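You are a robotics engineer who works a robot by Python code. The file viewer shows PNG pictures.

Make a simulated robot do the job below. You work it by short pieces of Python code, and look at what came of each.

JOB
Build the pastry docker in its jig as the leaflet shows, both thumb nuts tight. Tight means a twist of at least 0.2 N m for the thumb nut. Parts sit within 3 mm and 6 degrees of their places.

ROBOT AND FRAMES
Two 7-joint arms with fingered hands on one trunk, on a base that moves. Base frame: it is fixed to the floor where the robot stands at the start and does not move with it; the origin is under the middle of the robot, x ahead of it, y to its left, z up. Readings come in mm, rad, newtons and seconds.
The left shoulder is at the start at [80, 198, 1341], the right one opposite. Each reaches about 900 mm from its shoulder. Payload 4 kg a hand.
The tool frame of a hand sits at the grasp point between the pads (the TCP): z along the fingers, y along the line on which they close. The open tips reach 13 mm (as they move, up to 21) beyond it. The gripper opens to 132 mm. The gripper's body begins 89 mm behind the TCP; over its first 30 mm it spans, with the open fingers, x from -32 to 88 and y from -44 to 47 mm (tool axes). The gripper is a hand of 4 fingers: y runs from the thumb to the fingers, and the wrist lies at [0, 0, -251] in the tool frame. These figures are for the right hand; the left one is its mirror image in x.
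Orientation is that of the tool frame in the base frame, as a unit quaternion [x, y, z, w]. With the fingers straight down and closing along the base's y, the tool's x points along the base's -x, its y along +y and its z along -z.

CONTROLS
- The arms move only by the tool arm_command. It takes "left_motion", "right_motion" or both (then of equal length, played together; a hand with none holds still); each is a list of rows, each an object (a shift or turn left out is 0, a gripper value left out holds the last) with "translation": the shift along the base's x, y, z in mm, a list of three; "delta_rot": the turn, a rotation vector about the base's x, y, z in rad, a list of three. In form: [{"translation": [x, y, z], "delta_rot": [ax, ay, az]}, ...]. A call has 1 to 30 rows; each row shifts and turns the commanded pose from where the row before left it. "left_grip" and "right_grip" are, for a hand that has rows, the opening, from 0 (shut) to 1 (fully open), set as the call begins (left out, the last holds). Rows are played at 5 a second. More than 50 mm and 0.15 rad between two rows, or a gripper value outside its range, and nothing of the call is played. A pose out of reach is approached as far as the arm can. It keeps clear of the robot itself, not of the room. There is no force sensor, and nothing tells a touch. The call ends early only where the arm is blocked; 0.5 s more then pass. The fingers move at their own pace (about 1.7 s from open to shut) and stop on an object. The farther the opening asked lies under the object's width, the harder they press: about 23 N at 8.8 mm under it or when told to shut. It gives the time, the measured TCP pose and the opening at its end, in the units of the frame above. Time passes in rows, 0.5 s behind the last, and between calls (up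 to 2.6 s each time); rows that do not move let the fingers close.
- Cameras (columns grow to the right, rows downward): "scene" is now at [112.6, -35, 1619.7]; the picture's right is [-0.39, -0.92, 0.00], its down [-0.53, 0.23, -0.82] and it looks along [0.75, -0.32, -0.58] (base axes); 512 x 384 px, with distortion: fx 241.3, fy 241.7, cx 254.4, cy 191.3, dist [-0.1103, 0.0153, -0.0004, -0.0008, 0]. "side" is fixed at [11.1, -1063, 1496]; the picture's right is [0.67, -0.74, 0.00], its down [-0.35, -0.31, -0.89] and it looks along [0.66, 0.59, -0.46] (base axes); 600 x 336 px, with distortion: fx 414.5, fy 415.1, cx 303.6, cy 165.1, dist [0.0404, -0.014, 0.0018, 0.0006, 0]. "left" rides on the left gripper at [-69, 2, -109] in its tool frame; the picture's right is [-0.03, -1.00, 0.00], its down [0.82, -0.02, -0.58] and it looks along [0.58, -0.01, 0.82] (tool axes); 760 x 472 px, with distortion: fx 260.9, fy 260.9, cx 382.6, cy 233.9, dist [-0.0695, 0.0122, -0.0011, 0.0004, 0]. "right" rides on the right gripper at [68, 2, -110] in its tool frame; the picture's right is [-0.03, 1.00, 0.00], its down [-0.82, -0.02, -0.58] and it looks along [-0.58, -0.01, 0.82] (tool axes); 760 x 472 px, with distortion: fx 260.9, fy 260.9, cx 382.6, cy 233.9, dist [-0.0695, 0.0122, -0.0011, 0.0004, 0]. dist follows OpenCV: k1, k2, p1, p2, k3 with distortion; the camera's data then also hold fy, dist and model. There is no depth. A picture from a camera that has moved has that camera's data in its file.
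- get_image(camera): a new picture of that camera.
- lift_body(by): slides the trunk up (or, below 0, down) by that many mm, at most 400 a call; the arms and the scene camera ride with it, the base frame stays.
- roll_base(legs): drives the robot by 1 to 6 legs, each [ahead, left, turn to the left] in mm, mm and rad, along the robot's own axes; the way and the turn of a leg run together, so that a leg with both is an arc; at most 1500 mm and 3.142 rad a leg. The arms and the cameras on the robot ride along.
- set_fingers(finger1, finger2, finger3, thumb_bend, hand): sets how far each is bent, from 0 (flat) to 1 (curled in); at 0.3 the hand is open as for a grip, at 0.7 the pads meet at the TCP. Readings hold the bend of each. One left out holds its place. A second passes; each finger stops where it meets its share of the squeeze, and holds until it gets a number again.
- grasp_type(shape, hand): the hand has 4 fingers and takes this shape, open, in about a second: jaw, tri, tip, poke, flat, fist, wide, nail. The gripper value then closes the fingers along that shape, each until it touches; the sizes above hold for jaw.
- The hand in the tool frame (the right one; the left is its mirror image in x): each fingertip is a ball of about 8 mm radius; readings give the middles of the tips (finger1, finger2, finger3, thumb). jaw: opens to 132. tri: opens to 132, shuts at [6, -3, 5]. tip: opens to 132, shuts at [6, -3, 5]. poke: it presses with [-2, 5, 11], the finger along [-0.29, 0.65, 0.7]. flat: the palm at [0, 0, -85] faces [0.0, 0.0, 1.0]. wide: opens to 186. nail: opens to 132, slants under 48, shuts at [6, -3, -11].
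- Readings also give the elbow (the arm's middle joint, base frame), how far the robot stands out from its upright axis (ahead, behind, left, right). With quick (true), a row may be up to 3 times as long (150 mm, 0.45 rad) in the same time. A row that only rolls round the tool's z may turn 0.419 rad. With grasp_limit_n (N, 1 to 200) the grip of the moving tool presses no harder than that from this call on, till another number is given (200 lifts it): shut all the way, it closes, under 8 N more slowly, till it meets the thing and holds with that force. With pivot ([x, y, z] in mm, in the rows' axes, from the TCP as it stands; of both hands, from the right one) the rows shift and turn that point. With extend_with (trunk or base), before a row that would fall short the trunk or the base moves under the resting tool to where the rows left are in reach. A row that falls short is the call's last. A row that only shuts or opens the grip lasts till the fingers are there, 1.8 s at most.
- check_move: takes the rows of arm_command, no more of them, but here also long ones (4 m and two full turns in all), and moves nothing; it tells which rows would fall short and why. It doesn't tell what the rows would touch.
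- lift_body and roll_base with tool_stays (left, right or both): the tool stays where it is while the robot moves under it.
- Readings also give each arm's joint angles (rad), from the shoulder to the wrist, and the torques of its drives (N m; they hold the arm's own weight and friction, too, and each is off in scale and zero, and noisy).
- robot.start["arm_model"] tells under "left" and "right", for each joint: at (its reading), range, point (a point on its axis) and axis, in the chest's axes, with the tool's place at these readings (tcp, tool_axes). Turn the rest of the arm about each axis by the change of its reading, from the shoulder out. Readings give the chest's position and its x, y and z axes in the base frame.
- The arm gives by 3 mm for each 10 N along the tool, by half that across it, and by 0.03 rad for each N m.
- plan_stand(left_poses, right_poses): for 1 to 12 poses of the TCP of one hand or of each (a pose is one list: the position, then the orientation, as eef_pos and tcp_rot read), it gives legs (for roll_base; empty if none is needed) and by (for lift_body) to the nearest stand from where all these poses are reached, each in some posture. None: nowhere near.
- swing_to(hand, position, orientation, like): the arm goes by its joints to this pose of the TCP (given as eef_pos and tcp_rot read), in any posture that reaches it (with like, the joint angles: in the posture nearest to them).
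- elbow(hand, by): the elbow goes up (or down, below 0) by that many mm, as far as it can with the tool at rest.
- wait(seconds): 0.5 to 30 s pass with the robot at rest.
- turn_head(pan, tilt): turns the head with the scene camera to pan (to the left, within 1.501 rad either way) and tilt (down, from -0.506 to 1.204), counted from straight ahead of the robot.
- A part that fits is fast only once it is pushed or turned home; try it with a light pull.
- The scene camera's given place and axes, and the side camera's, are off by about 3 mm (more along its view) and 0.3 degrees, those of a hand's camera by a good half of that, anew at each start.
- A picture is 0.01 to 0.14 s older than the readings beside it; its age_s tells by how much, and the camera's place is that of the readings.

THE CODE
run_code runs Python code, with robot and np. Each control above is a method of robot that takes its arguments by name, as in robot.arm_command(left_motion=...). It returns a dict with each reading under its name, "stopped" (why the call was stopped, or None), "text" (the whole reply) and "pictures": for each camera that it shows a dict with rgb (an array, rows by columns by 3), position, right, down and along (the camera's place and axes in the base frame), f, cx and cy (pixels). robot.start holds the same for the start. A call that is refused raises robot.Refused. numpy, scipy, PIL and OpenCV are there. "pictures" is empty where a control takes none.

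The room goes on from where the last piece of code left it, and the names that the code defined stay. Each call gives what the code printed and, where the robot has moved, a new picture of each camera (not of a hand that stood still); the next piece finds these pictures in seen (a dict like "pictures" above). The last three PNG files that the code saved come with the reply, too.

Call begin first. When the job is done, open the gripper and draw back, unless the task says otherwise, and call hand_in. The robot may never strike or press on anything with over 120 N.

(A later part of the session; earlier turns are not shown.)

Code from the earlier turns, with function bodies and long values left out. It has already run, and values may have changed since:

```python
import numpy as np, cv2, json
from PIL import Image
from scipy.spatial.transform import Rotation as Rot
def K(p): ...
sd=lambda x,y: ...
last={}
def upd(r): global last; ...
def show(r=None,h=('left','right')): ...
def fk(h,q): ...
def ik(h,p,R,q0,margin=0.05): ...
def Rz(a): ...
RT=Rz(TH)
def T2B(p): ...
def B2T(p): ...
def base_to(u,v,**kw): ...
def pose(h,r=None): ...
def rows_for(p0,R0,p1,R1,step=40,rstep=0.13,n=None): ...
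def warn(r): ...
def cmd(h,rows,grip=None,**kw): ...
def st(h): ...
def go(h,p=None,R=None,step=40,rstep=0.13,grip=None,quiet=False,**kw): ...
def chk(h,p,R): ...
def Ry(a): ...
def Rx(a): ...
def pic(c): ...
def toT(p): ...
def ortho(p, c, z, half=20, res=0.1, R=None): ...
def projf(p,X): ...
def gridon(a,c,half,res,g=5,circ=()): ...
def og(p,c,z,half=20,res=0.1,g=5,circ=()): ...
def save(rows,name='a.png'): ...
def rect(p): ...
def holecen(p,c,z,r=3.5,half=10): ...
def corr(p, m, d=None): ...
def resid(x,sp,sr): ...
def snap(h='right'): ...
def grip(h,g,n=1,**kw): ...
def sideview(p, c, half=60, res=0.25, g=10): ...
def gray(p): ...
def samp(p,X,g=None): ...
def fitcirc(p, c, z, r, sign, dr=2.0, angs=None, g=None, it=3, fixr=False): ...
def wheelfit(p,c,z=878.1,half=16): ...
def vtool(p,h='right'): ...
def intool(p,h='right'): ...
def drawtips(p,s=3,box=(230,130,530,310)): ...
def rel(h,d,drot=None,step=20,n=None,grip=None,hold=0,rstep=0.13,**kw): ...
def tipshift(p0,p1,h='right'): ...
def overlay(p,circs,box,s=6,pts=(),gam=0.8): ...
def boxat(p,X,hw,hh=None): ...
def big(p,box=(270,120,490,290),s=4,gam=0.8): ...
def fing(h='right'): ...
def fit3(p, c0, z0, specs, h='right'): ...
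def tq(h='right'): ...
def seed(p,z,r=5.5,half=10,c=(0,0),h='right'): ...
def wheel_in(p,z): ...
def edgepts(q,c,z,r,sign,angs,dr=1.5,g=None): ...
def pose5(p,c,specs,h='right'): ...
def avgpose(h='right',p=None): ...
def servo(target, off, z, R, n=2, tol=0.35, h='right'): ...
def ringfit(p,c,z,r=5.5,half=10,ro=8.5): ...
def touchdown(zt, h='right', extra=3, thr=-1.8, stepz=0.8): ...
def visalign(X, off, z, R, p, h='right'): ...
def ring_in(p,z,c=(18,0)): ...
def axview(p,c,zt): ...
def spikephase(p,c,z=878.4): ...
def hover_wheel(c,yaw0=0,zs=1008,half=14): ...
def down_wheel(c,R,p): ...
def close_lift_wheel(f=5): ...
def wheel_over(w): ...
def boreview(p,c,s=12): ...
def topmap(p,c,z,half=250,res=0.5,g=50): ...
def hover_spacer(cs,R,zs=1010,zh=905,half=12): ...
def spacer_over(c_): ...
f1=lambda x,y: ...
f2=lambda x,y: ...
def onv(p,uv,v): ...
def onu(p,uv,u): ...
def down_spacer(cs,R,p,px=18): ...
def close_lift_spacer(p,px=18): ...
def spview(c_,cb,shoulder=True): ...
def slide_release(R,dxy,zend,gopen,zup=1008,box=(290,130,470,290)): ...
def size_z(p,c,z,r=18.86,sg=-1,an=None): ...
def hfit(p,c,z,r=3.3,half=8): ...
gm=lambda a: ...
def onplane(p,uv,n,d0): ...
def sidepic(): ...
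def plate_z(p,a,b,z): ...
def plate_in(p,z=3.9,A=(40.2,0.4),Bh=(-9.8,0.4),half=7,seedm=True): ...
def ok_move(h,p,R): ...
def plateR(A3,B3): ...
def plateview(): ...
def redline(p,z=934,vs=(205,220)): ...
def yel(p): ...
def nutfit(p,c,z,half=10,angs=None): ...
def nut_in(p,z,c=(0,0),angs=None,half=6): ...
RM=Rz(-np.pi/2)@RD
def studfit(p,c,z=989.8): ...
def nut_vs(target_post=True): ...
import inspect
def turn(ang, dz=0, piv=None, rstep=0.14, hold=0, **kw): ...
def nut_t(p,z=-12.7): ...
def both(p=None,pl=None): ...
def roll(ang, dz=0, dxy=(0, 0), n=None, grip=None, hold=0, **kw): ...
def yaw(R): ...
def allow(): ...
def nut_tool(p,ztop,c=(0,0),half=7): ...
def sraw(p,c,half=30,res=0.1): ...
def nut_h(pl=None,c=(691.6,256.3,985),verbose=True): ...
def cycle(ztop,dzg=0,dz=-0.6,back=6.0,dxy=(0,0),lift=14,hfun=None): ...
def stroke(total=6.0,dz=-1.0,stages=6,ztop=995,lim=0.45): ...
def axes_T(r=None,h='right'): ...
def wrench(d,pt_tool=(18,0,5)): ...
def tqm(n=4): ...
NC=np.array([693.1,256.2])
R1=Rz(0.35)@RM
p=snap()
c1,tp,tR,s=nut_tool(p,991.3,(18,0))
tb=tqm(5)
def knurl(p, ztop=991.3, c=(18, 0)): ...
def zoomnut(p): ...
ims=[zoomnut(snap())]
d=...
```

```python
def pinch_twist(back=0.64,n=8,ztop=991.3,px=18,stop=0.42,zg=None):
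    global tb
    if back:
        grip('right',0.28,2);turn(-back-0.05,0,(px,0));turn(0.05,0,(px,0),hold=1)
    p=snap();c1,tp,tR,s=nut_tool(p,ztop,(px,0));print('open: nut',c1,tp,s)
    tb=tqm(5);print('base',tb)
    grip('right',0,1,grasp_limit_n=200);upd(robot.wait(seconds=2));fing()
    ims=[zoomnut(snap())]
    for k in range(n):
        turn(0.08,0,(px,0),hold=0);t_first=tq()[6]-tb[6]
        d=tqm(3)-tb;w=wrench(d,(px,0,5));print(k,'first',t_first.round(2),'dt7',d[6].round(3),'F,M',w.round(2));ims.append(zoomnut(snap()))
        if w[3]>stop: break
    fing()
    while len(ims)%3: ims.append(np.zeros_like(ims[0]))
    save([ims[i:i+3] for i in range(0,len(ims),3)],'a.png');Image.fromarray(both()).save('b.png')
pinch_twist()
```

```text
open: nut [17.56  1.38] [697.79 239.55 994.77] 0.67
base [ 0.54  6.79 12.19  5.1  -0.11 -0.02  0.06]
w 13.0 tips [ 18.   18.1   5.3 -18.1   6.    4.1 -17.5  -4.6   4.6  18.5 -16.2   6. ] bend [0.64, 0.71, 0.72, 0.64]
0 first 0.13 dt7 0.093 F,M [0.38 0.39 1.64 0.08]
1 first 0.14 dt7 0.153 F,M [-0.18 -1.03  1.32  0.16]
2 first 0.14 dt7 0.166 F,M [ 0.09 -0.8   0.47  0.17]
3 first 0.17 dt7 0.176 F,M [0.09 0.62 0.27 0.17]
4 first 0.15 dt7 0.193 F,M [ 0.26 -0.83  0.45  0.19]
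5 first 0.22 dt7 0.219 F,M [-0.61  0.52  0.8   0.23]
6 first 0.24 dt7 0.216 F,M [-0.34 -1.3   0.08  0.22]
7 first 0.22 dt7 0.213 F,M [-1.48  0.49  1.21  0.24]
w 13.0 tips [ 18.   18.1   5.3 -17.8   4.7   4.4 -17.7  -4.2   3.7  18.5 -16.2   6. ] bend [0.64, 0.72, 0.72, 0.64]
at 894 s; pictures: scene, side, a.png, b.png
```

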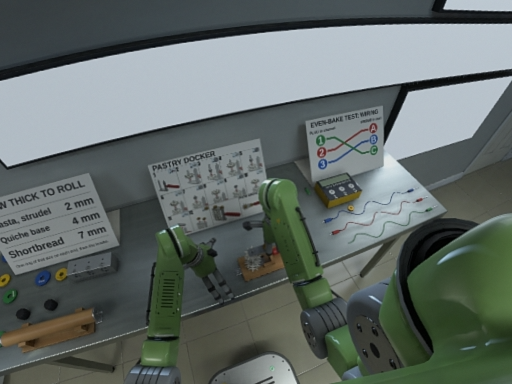

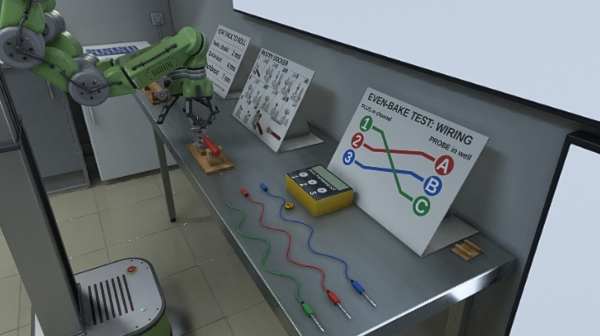

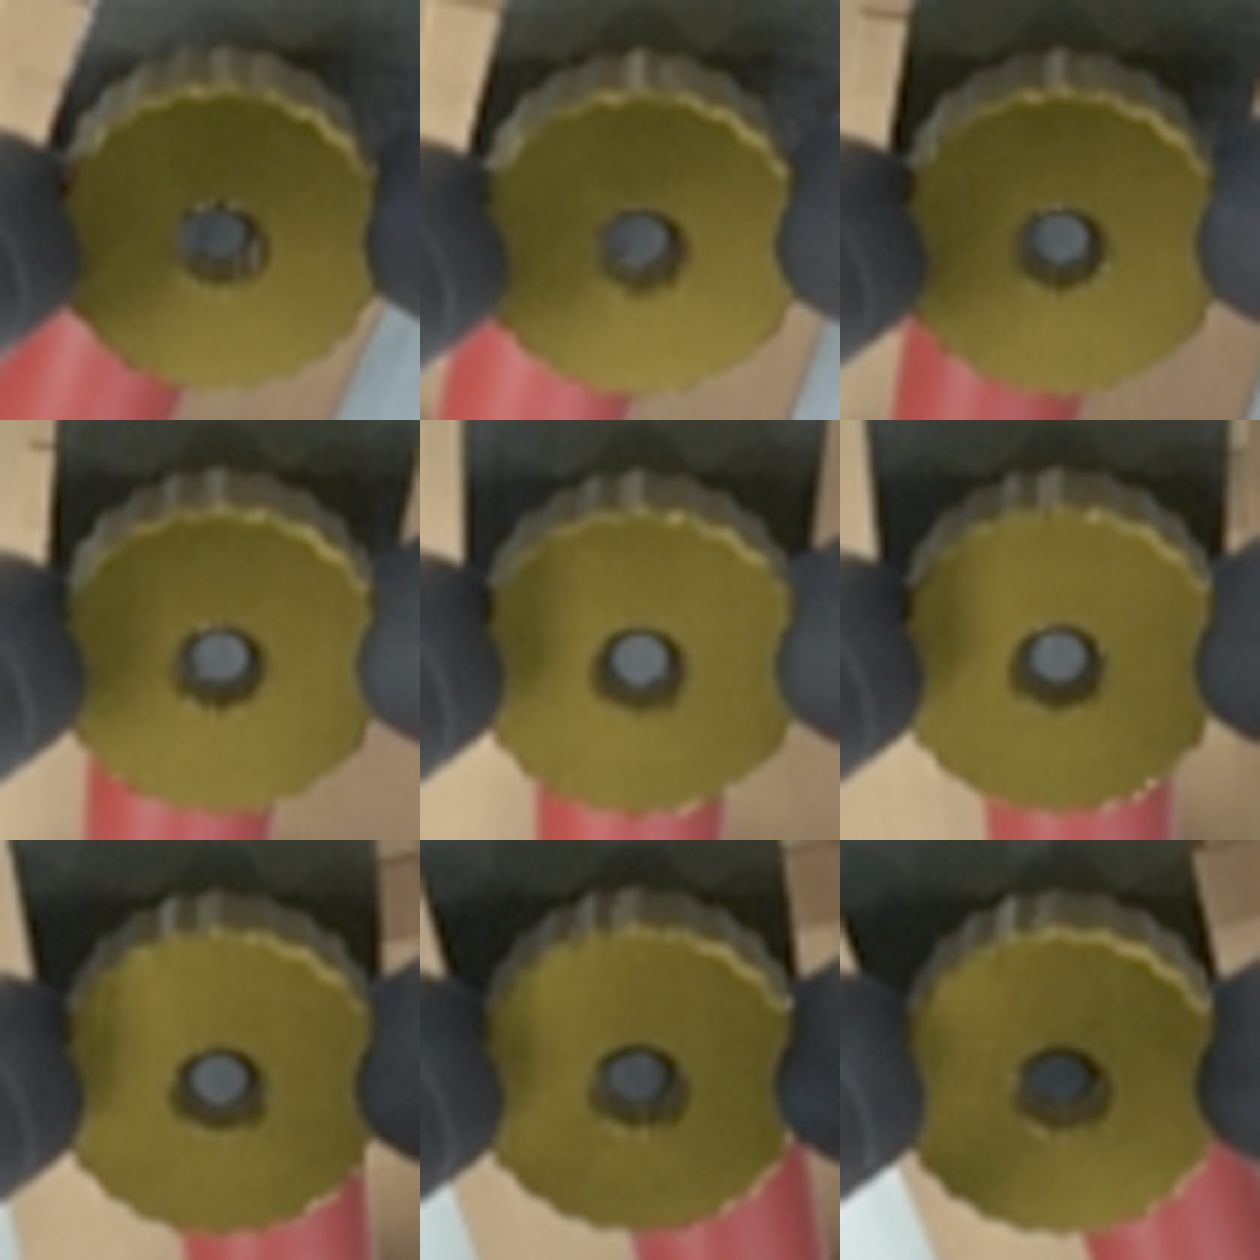

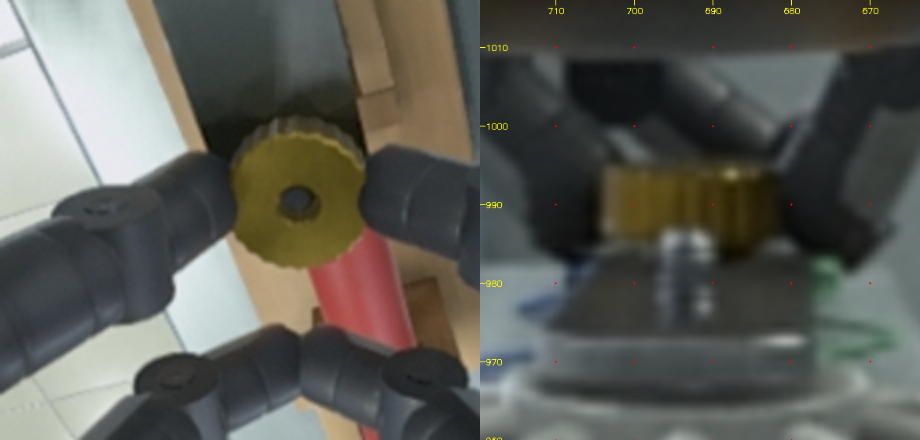

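```python
pinch_twist()
```

```text
open: nut [18.11  1.35] [697.85 239.48 995.07] 0.7
base [ 0.41  6.67 12.19  5.16 -0.09 -0.02  0.07]
w 13.1 tips [ 17.5  19.2   5.  -18.2   4.2   4.9 -18.1  -5.2   4.6  18.7 -17.2   4.6] bend [0.64, 0.71, 0.71, 0.64]
0 first -0.07 dt7 -0.03 F,M [ 0.2   0.87  0.65 -0.04]
1 first -0.02 dt7 -0.03 F,M [ 0.6   0.03  0.14 -0.04]
2 first -0.02 dt7 0.0 F,M [-0.65  0.06  0.54  0.01]
3 first 0.06 dt7 0.073 F,M [ 0.52 -0.33  0.57  0.06]
4 first 0.13 dt7 0.13 F,M [-0.08 -0.16  0.35  0.13]
5 first 0.07 dt7 0.137 F,M [-1.02  0.26  0.2   0.16]
6 first 0.17 dt7 0.183 F,M [-0.48  0.11  0.38  0.19]
7 first 0.29 dt7 0.23 F,M [-0.82  0.92 -0.6   0.25]
w 12.8 tips [ 18.2  18.1   4.5 -18.3   4.5   5.3 -18.1  -5.2   4.6  18.3 -15.4   3.6] bend [0.65, 0.71, 0.71, 0.64]
at 916 s; pictures: scene, side, a.png, b.png
```

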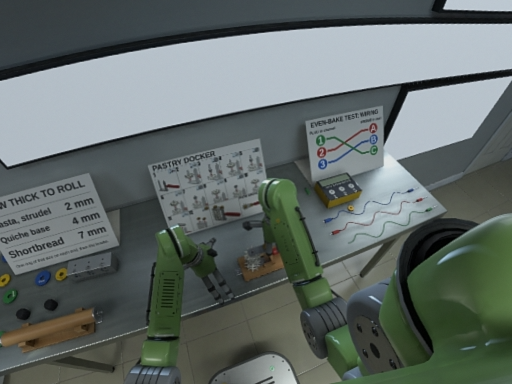

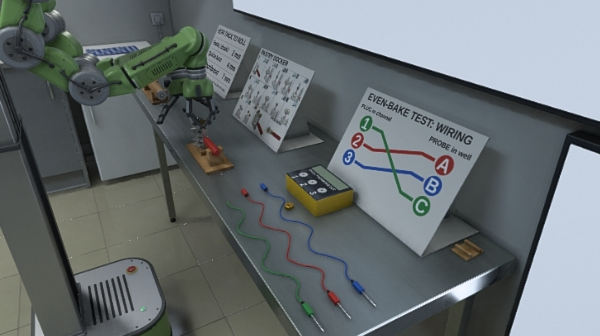

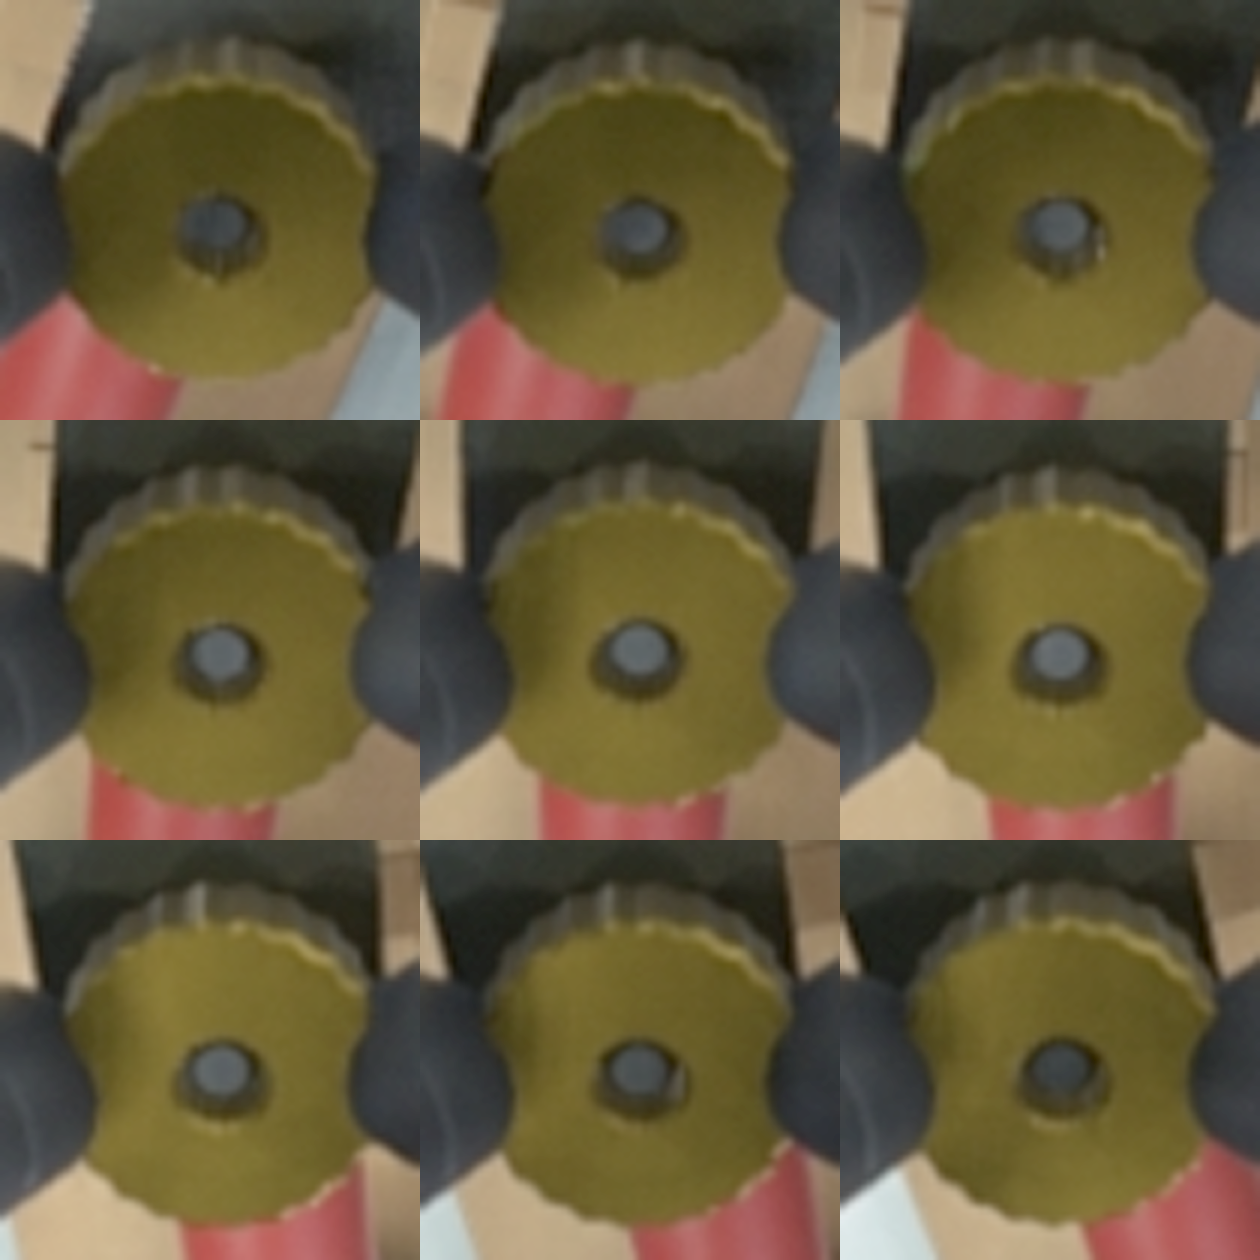

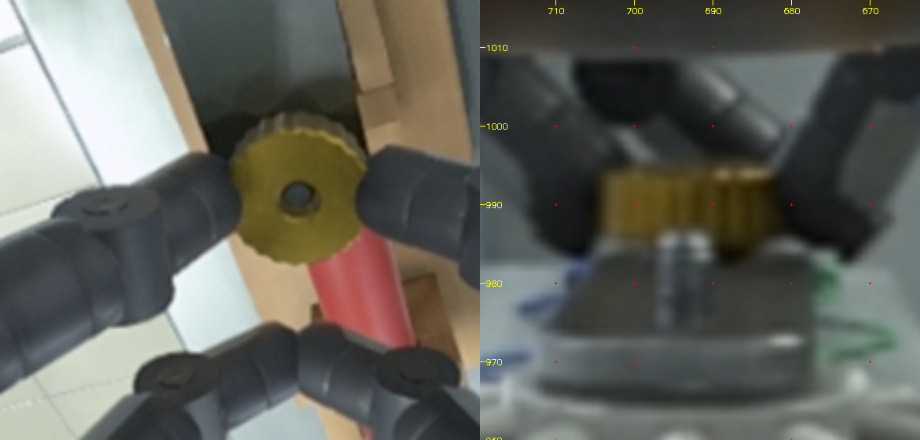

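```python
ims=[zoomnut(snap())]
for k in range(3):
    turn(0.08,0,(18,0),hold=0);t_first=tq()[6]-tb[6]
    d=tqm(4)-tb;w=wrench(d);print(k,'first',t_first.round(2),'dt7',d[6].round(3),'F,M',w.round(2));ims.append(zoomnut(snap()));fing()
save([ims],'a.png');Image.fromarray(both()).save('b.png')
```

```text
0 first 0.25 dt7 0.248 F,M [-0.27 -1.21 -0.5   0.24]
w 12.8 tips [ 18.2  18.1   4.5 -18.3   4.5   5.3 -18.1  -5.2   4.6  18.3 -15.4   3.6] bend [0.65, 0.71, 0.71, 0.64]
1 first 0.24 dt7 0.26 F,M [-1.88  0.12 -0.22  0.29]
w 12.8 tips [ 18.2  18.1   4.5 -18.3   4.5   5.3 -18.1  -5.2   4.6  18.3 -15.4   3.6] bend [0.65, 0.71, 0.71, 0.64]
2 first 0.33 dt7 0.332 F,M [-0.64 -0.2  -0.17  0.34]
w 12.8 tips [ 18.2  18.1   4.5 -18.3   4.5   5.3 -18.1  -5.2   4.6  18.3 -15.4   3.6] bend [0.65, 0.71, 0.71, 0.64]
at 923 s; pictures: scene, right, side, a.png, b.png
```

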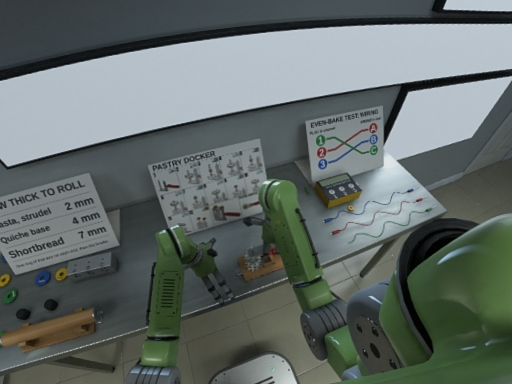

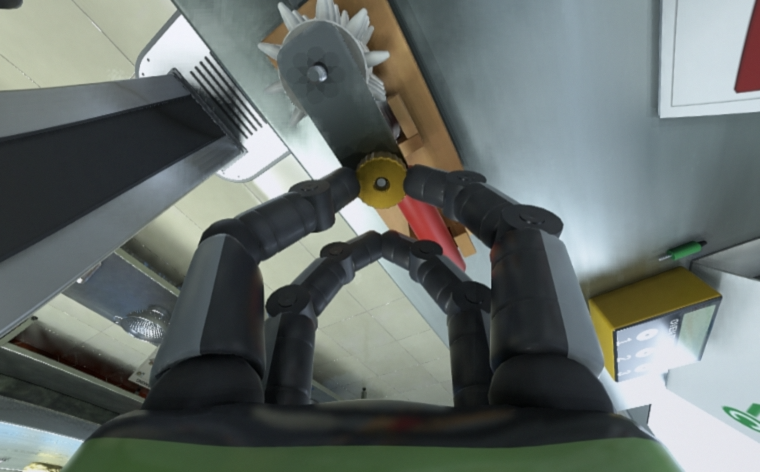

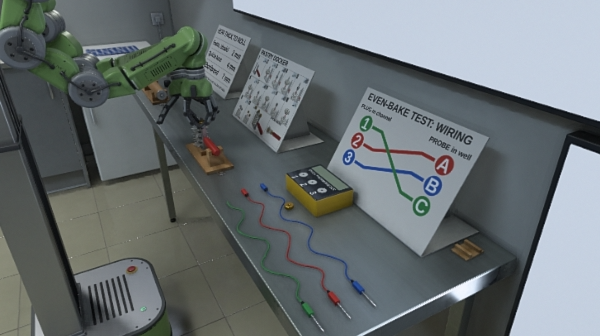

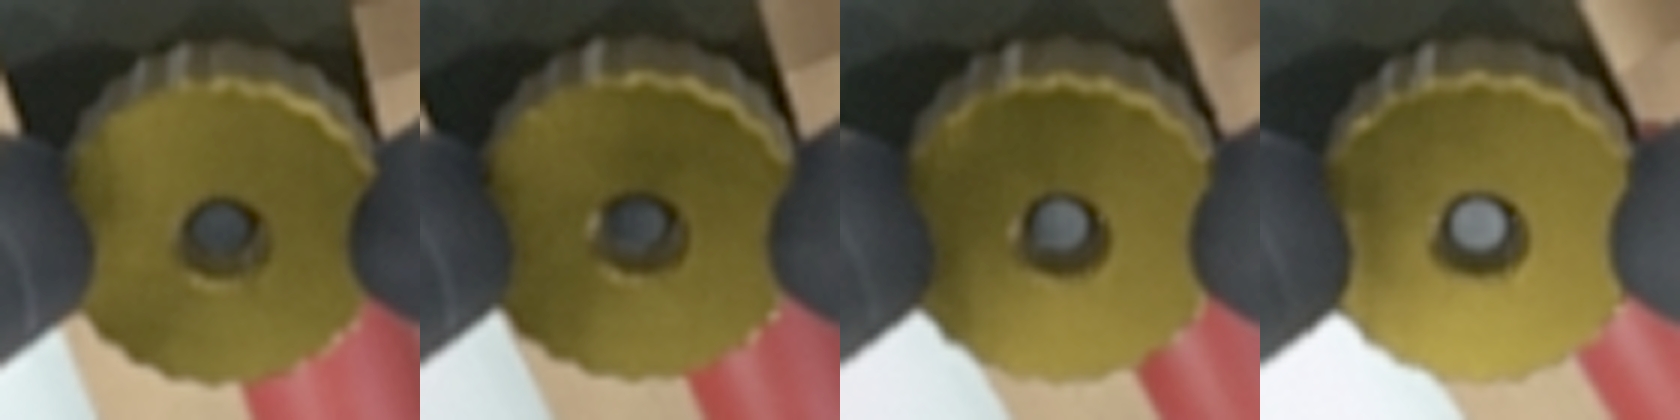

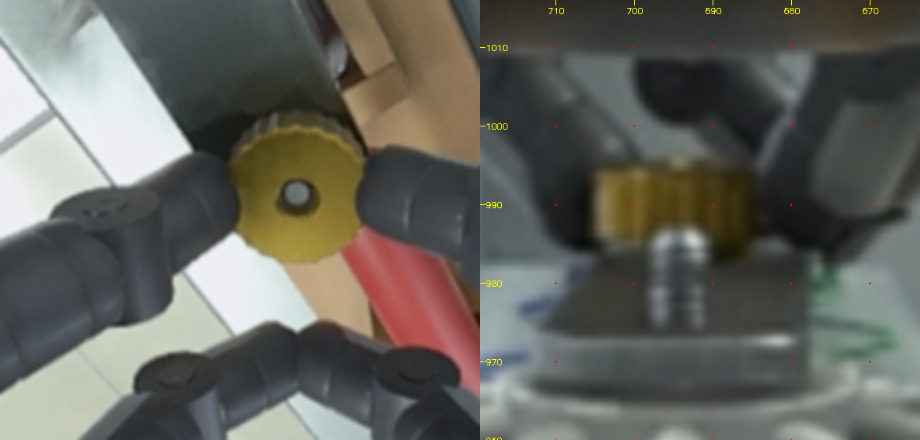

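```python
def pinch_twist(back=0.64,n=8,ztop=991.3,px=18,stop=0.38,cen=True,dz=0):
    global tb
    if back:
        grip('right',0.28,2);turn(-back-0.05,dz,(px,0));turn(0.05,0,(px,0),hold=1)
    p=snap();c1,tp,tR,s=nut_tool(p,ztop,(px,0));print('open: nut',c1,tp,s)
    if cen and s>0.55 and abs(c1[1]-0.4)>0.6:
        rel('right',tR@np.array([0,(c1[1]-0.4)*0.8,0]),hold=1);p=snap();c1,tp,tR,s=nut_tool(p,ztop,(px,0));print('open: nut',c1,tp,s)
    tb=tqm(5);print('base',tb)
    grip('right',0,1,grasp_limit_n=200)
    for k in range(4):
        upd(robot.wait(seconds=1.5));F=np.array(last['right_fingertips']);print('gap',(F[0,1]-F[3,1]).round(1),last['right_grip_width'],end='; ')
    print()
    ims=[zoomnut(snap())]
    for k in range(n):
        turn(0.08,0,(px,0),hold=0);t_first=tq()[6]-tb[6]
        d=tqm(3)-tb;w=wrench(d,(px,0,5));print(k,'first',t_first.round(2),'dt7',d[6].round(3),'F,M',w.round(2),last['right_grip_width']);ims.append(zoomnut(snap()))
        if w[3]>stop: break
    fing()
    while len(ims)%3: ims.append(np.zeros_like(ims[0]))
    save([ims[i:i+3] for i in range(0,len(ims),3)],'a.png');Image.fromarray(both()).save('b.png')
pinch_twist(back=0.88,dz=-0.5)
```

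```text
open: nut [18.27  1.71] [697.52 238.36 993.23] 0.67
open: nut [18.13 -0.2 ] [700.21 238.53 995.58] 0.67
base [ 0.3   6.81 12.18  5.13 -0.09 -0.02  0.06]
gap 34.1 12.1; gap 34.1 12.6; gap 34.1 12.6; gap 34.1 12.5; 
0 first 0.09 dt7 0.153 F,M [-0.32 -0.21  1.52  0.16] 12.9
1 first 0.29 dt7 0.276 F,M [-1.12  0.52  1.27  0.29] 13.0
2 first 0.31 dt7 0.306 F,M [-0.6  -0.45  0.32  0.32] 13.0
3 first 0.37 dt7 0.333 F,M [-1.18  0.38  1.08  0.35] 13.0
4 first 0.35 dt7 0.359 F,M [ 0.03  1.02 -2.41  0.36] 13.0
5 first 0.07 dt7 -0.017 F,M [-0.52  5.37 -2.89  0.  ] 12.2
6 first 0.07 dt7 0.039 F,M [ 0.38  5.8  -4.84  0.05] 12.0
7 first 0.14 dt7 0.083 F,M [ 0.76  6.39 -6.64  0.1 ] 1.8
w 1.8 tips [ 18.8   6.    4.5 -17.7   6.7   5.9 -18.7  -4.5   5.4  18.5  -5.1   1.9] bend [0.71, 0.7, 0.71, 0.72]
at 951 s; pictures: scene, right, side, a.png, b.png
```

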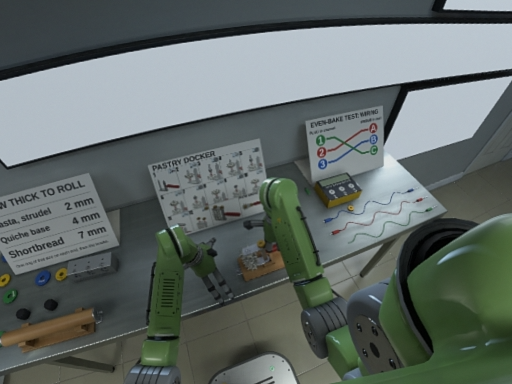

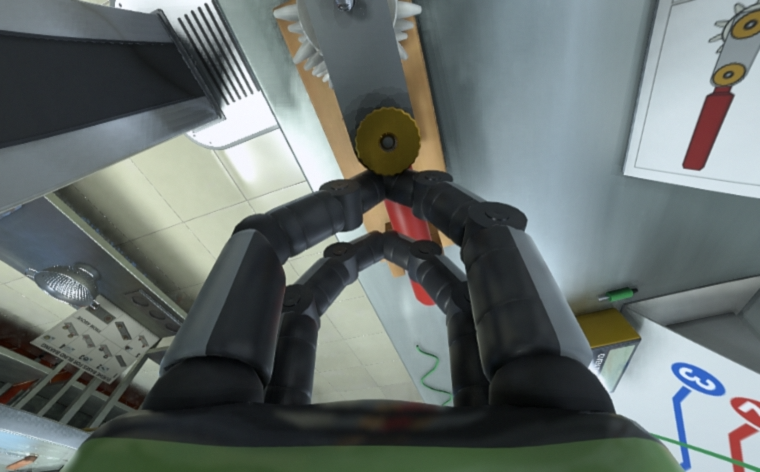

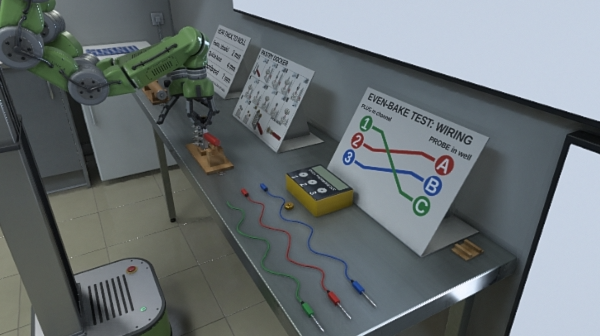

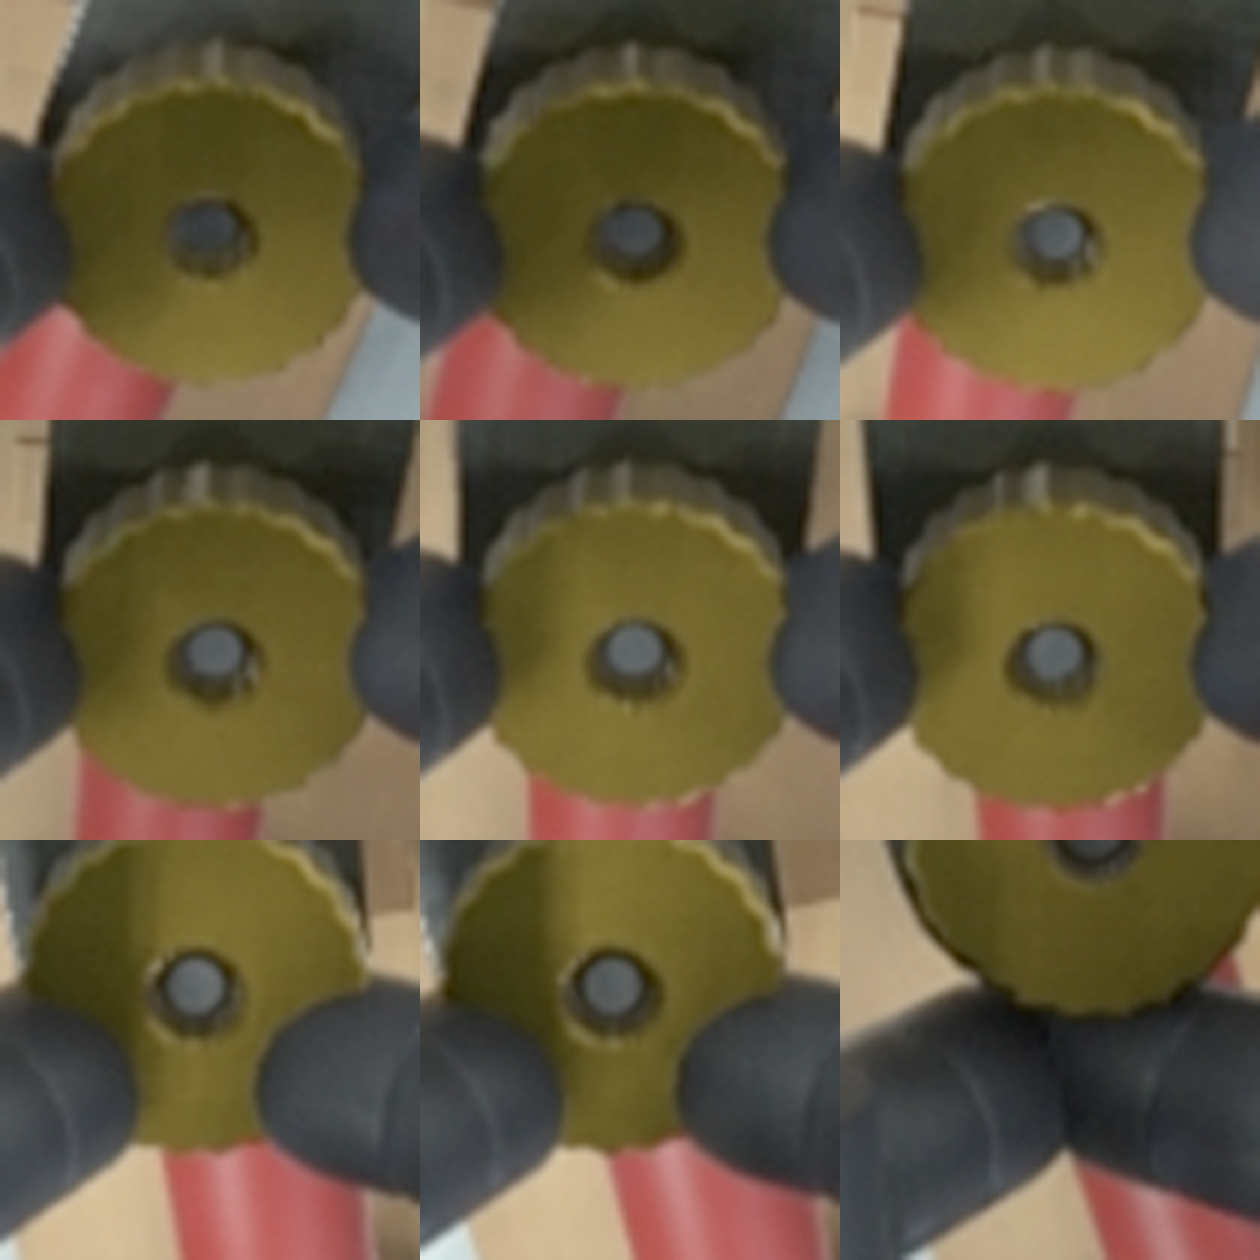

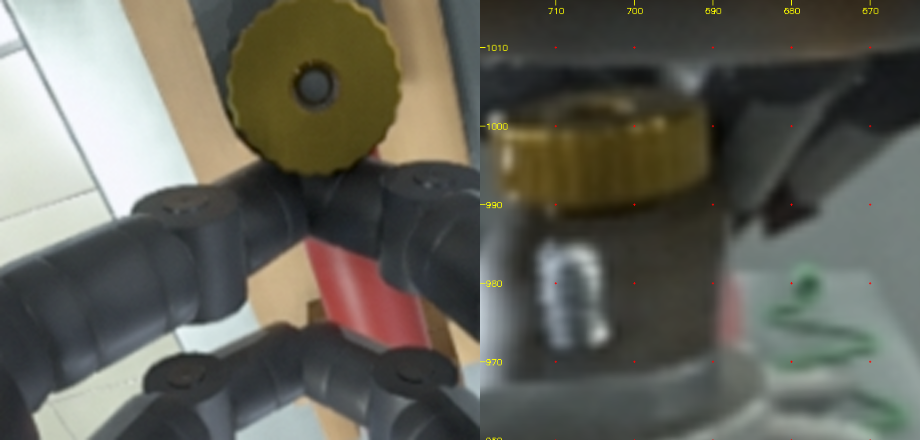

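```python
p=snap();pl=snap('left');st('right');print(tq()-tb)
Image.fromarray(big(pl,(290,180,470,420),4,0.7)).save('a.png')
sd=robot.get_image(camera='side');sd=sd['pictures']['side'] if 'pictures' in sd else sd
sc=robot.get_image(camera='scene');sc=sc['pictures']['scene'] if 'pictures' in sc else sc
a=cv2.resize(sd['rgb'][100:185,165:250],None,fx=9,fy=9,interpolation=cv2.INTER_CUBIC)
b=cv2.resize(sc['rgb'][215:300,215:300],None,fx=9,fy=9,interpolation=cv2.INTER_CUBIC)
save([[a,b]],'b.png')
Image.fromarray(big(p,(250,0,520,320),3,0.7)).save('c.png')
```

```text
right T [685.38 235.56 998.7 ] z [ 0.01  0.   -1.  ] y [ 0.96 -0.29  0.01] w 1.8 q [0.038, -0.415, 1.04, 1.347, 2.096, 2.578, 2.344] chest 1434.2
[-2.61 -3.85 -4.03 -2.29  1.65  1.4   0.04]
at 951 s; pictures: a.png, b.png, c.png
```

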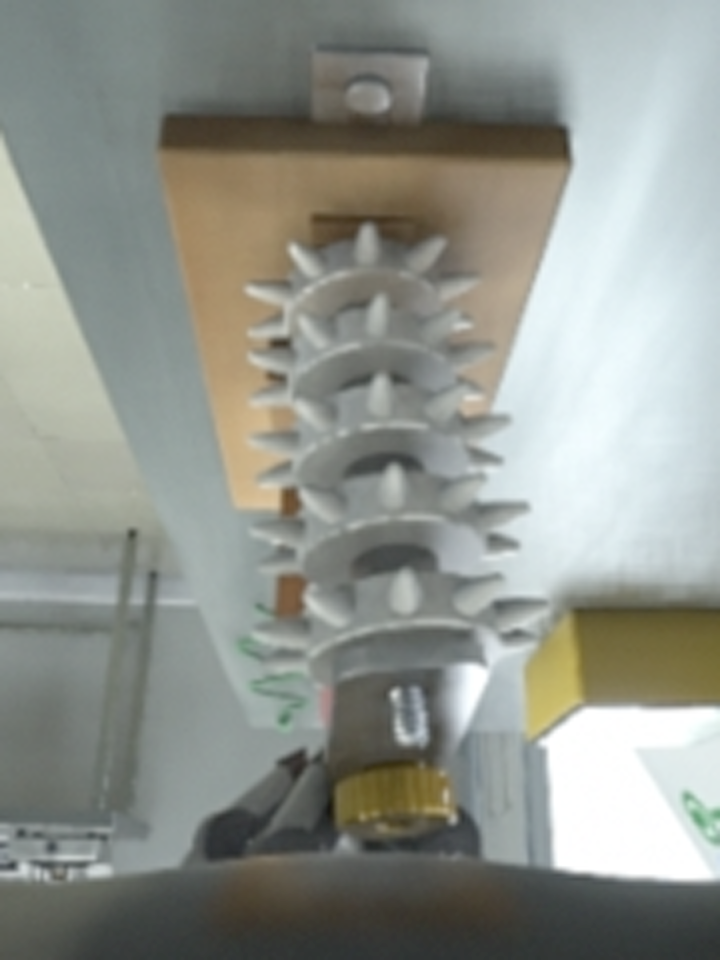

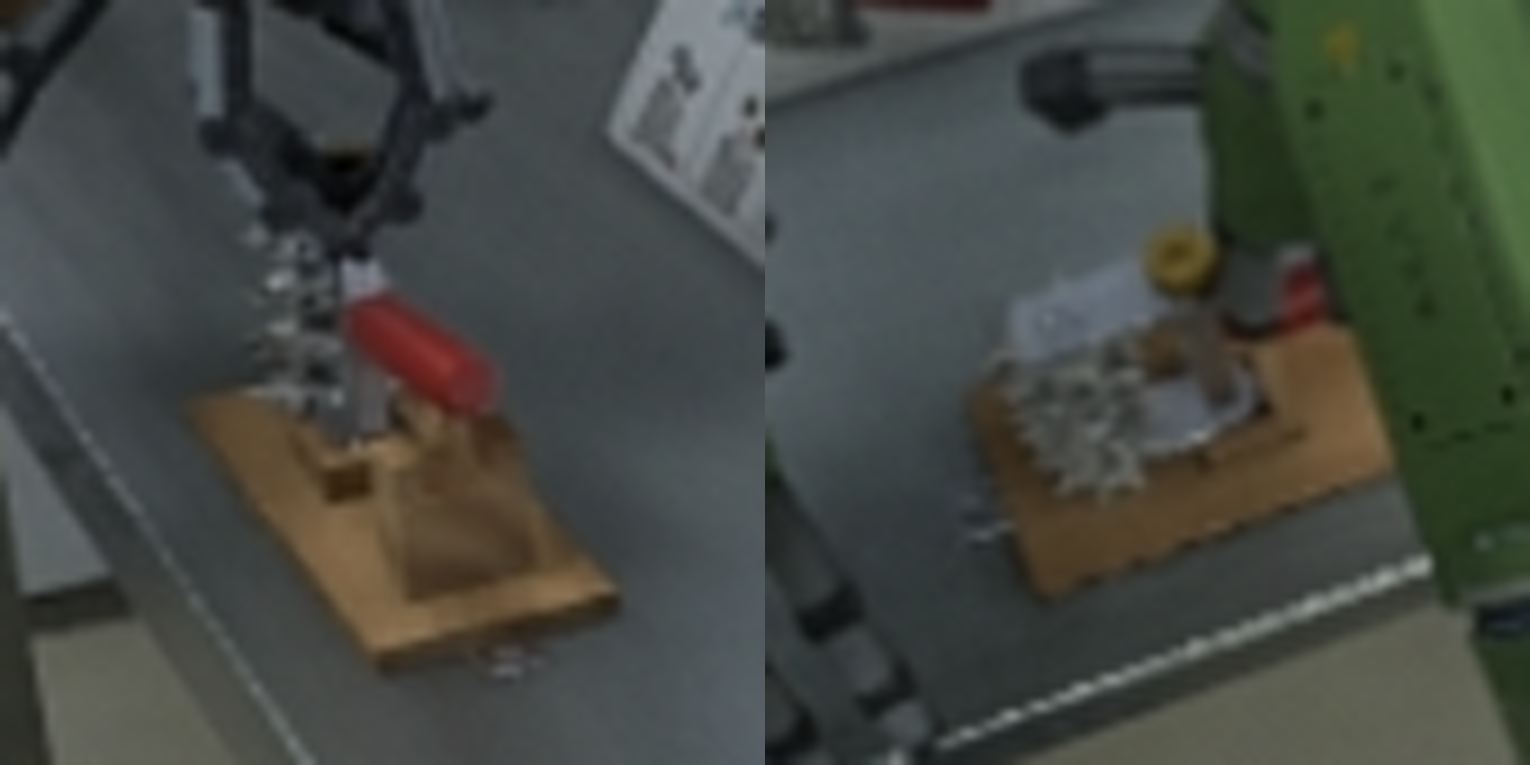

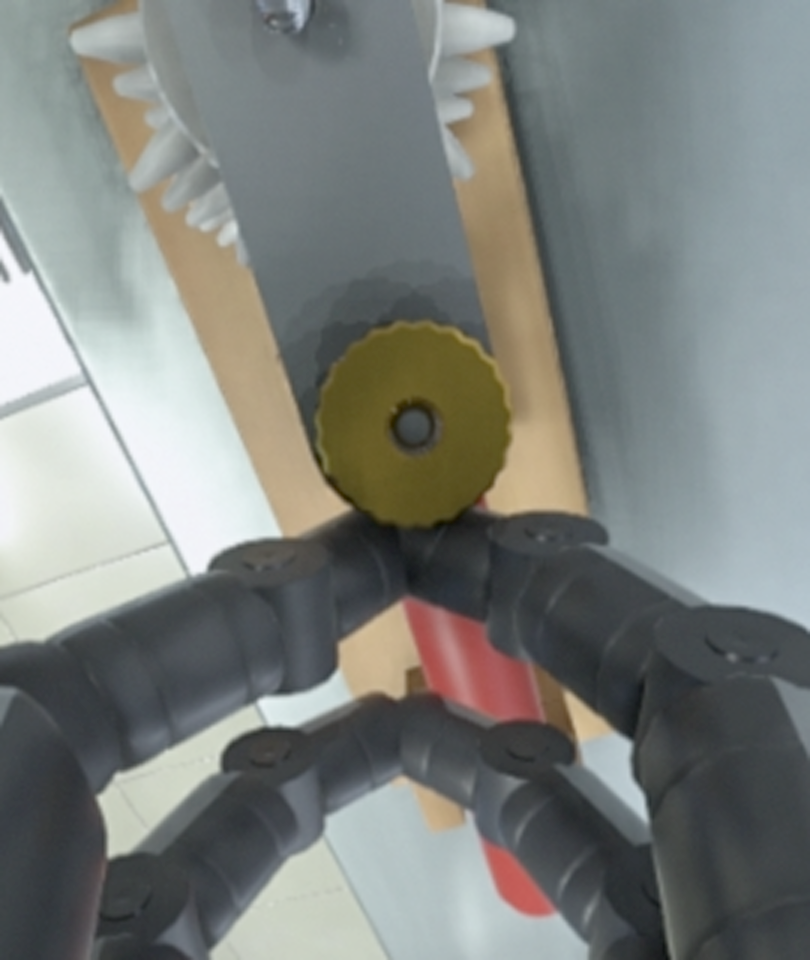

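```python
def getside():
    sd=robot.get_image(camera='side');return sd['pictures']['side'] if 'pictures' in sd else sd
def tri_view():
    p=snap();pl=snap('left');sd=getside()
    a=cv2.resize(big(p,(270,0,490,300),2,0.7),(330,450));b=cv2.resize(big(pl,(320,190,450,420),2,0.7),(254,450))
    c=cv2.resize(sd['rgb'][110:180,180:240],(386,450),interpolation=cv2.INTER_CUBIC)
    return np.hstack([a,b,c])
ims=[]
for k in range(4):
    rel('right',[-0.8,-2.2,0],n=3,hold=1);d=tq()-tb
    print(k,avgpose()[0].round(1),wrench(d,(25,0,5)).round(2));ims.append(tri_view())
save([ims[:2],ims[2:]],'a.png')
```

```text
0 [686.3 235.8 993.6] [ 1.49  3.28 -2.22  0.04]
1 [685.7 236.1 994.6] [-1.24 -0.04 -0.09  0.01]
2 [684.8 232.6 994. ] [ 0.94  0.2  -0.89  0.  ]
3 [684.5 231.3 993.4] [-0.6  -0.11 -0.54  0.05]
at 955 s; pictures: scene, right, side, a.png
```

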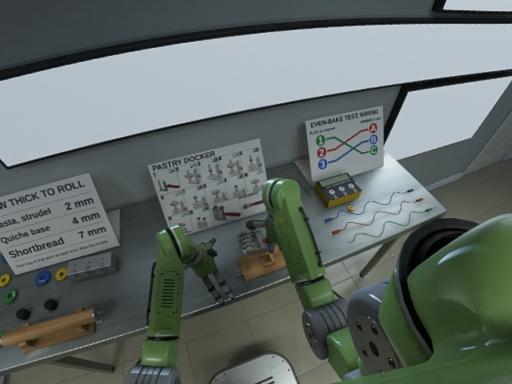

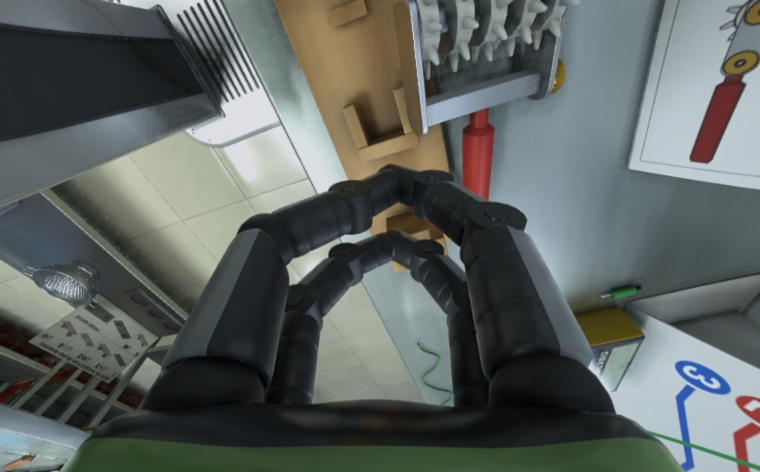

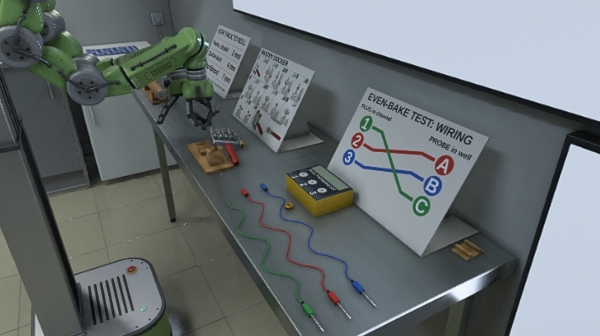

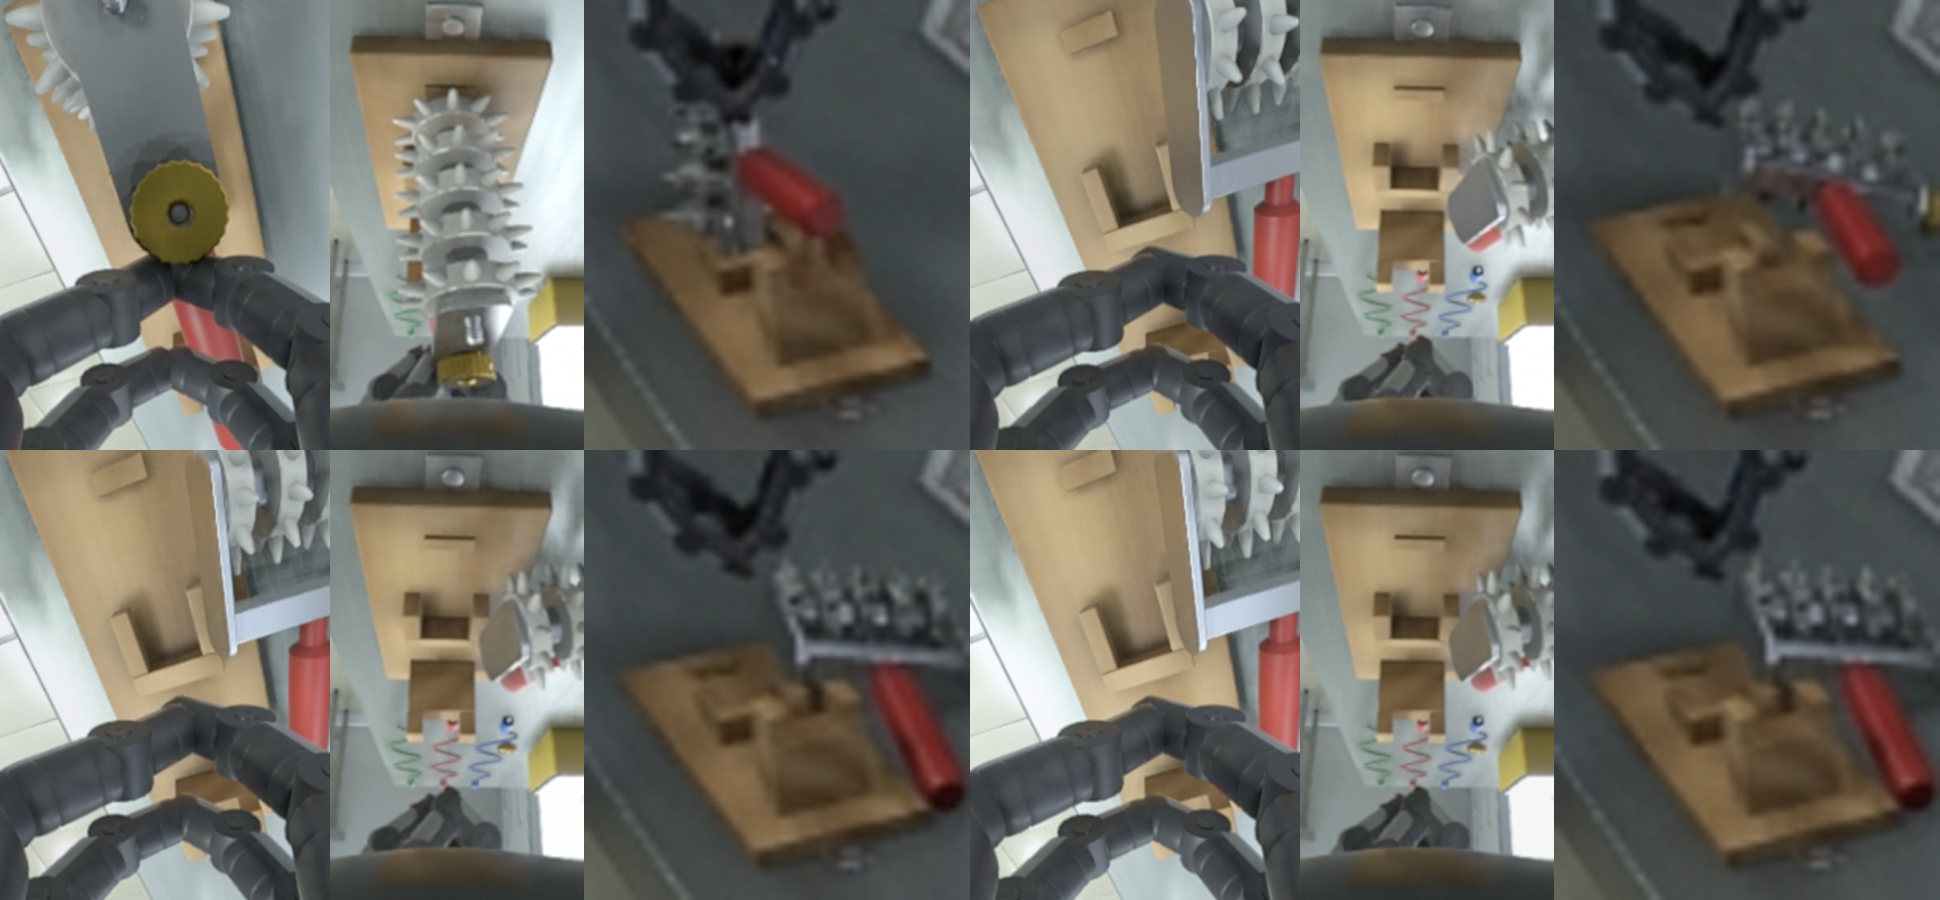

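```python
rel('right',[0,0,40],step=15)
upd(robot.grasp_type(shape='jaw',hand='right'))
go('right',[745,230,1030],RM)
p=snap();pl=snap('left');P1=p
Image.fromarray(big(p,(230,0,560,330),3,0.8)).save('a.png')
Image.fromarray(big(pl,(320,190,560,420),4,0.8)).save('b.png')
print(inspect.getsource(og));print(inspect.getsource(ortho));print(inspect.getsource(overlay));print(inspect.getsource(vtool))
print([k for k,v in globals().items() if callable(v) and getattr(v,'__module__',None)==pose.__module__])
```

```text
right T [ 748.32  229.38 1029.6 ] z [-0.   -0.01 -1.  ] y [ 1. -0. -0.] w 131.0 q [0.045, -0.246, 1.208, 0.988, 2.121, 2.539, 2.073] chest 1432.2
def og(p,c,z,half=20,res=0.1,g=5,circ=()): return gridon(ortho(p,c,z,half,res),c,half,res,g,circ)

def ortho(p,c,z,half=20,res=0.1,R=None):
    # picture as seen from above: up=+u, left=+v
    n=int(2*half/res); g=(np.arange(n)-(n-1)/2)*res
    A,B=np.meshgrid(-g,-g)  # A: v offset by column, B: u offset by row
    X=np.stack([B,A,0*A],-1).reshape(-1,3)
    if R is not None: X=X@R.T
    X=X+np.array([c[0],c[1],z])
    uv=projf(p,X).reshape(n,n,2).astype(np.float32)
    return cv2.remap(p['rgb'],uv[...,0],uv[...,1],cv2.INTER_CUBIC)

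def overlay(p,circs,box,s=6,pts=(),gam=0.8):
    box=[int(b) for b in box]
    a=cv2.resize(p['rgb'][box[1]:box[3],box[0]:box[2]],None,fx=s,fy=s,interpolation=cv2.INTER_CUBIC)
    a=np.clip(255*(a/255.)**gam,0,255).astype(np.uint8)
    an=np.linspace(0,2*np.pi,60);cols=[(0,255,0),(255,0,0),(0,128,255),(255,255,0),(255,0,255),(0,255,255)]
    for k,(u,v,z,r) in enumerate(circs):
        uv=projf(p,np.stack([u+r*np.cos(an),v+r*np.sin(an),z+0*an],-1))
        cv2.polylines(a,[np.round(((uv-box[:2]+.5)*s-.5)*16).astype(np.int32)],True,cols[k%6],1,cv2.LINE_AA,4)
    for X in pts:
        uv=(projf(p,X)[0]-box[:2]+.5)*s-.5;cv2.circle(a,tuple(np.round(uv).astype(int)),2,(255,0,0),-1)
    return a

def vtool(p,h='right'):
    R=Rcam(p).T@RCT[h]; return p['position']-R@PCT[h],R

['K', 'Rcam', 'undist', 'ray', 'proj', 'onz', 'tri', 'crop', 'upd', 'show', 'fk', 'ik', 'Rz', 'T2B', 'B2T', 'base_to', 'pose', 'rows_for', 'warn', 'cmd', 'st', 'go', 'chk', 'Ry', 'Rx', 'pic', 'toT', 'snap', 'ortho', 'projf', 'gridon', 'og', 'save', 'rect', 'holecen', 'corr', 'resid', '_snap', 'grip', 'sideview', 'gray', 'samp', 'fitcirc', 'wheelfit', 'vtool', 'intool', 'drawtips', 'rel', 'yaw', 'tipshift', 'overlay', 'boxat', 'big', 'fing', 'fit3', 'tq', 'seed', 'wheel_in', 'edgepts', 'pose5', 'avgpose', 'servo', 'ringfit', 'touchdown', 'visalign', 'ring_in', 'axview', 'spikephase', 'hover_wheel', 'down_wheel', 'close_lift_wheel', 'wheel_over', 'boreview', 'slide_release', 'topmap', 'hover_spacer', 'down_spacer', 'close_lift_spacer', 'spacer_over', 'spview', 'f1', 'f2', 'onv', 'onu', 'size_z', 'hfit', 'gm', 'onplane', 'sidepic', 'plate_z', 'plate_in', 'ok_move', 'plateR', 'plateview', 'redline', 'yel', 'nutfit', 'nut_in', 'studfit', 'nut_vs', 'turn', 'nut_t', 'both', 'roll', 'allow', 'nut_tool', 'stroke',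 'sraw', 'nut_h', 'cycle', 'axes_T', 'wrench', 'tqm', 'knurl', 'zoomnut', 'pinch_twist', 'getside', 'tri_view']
at 958 s; pictures: scene, right, side, a.png, b.png
```

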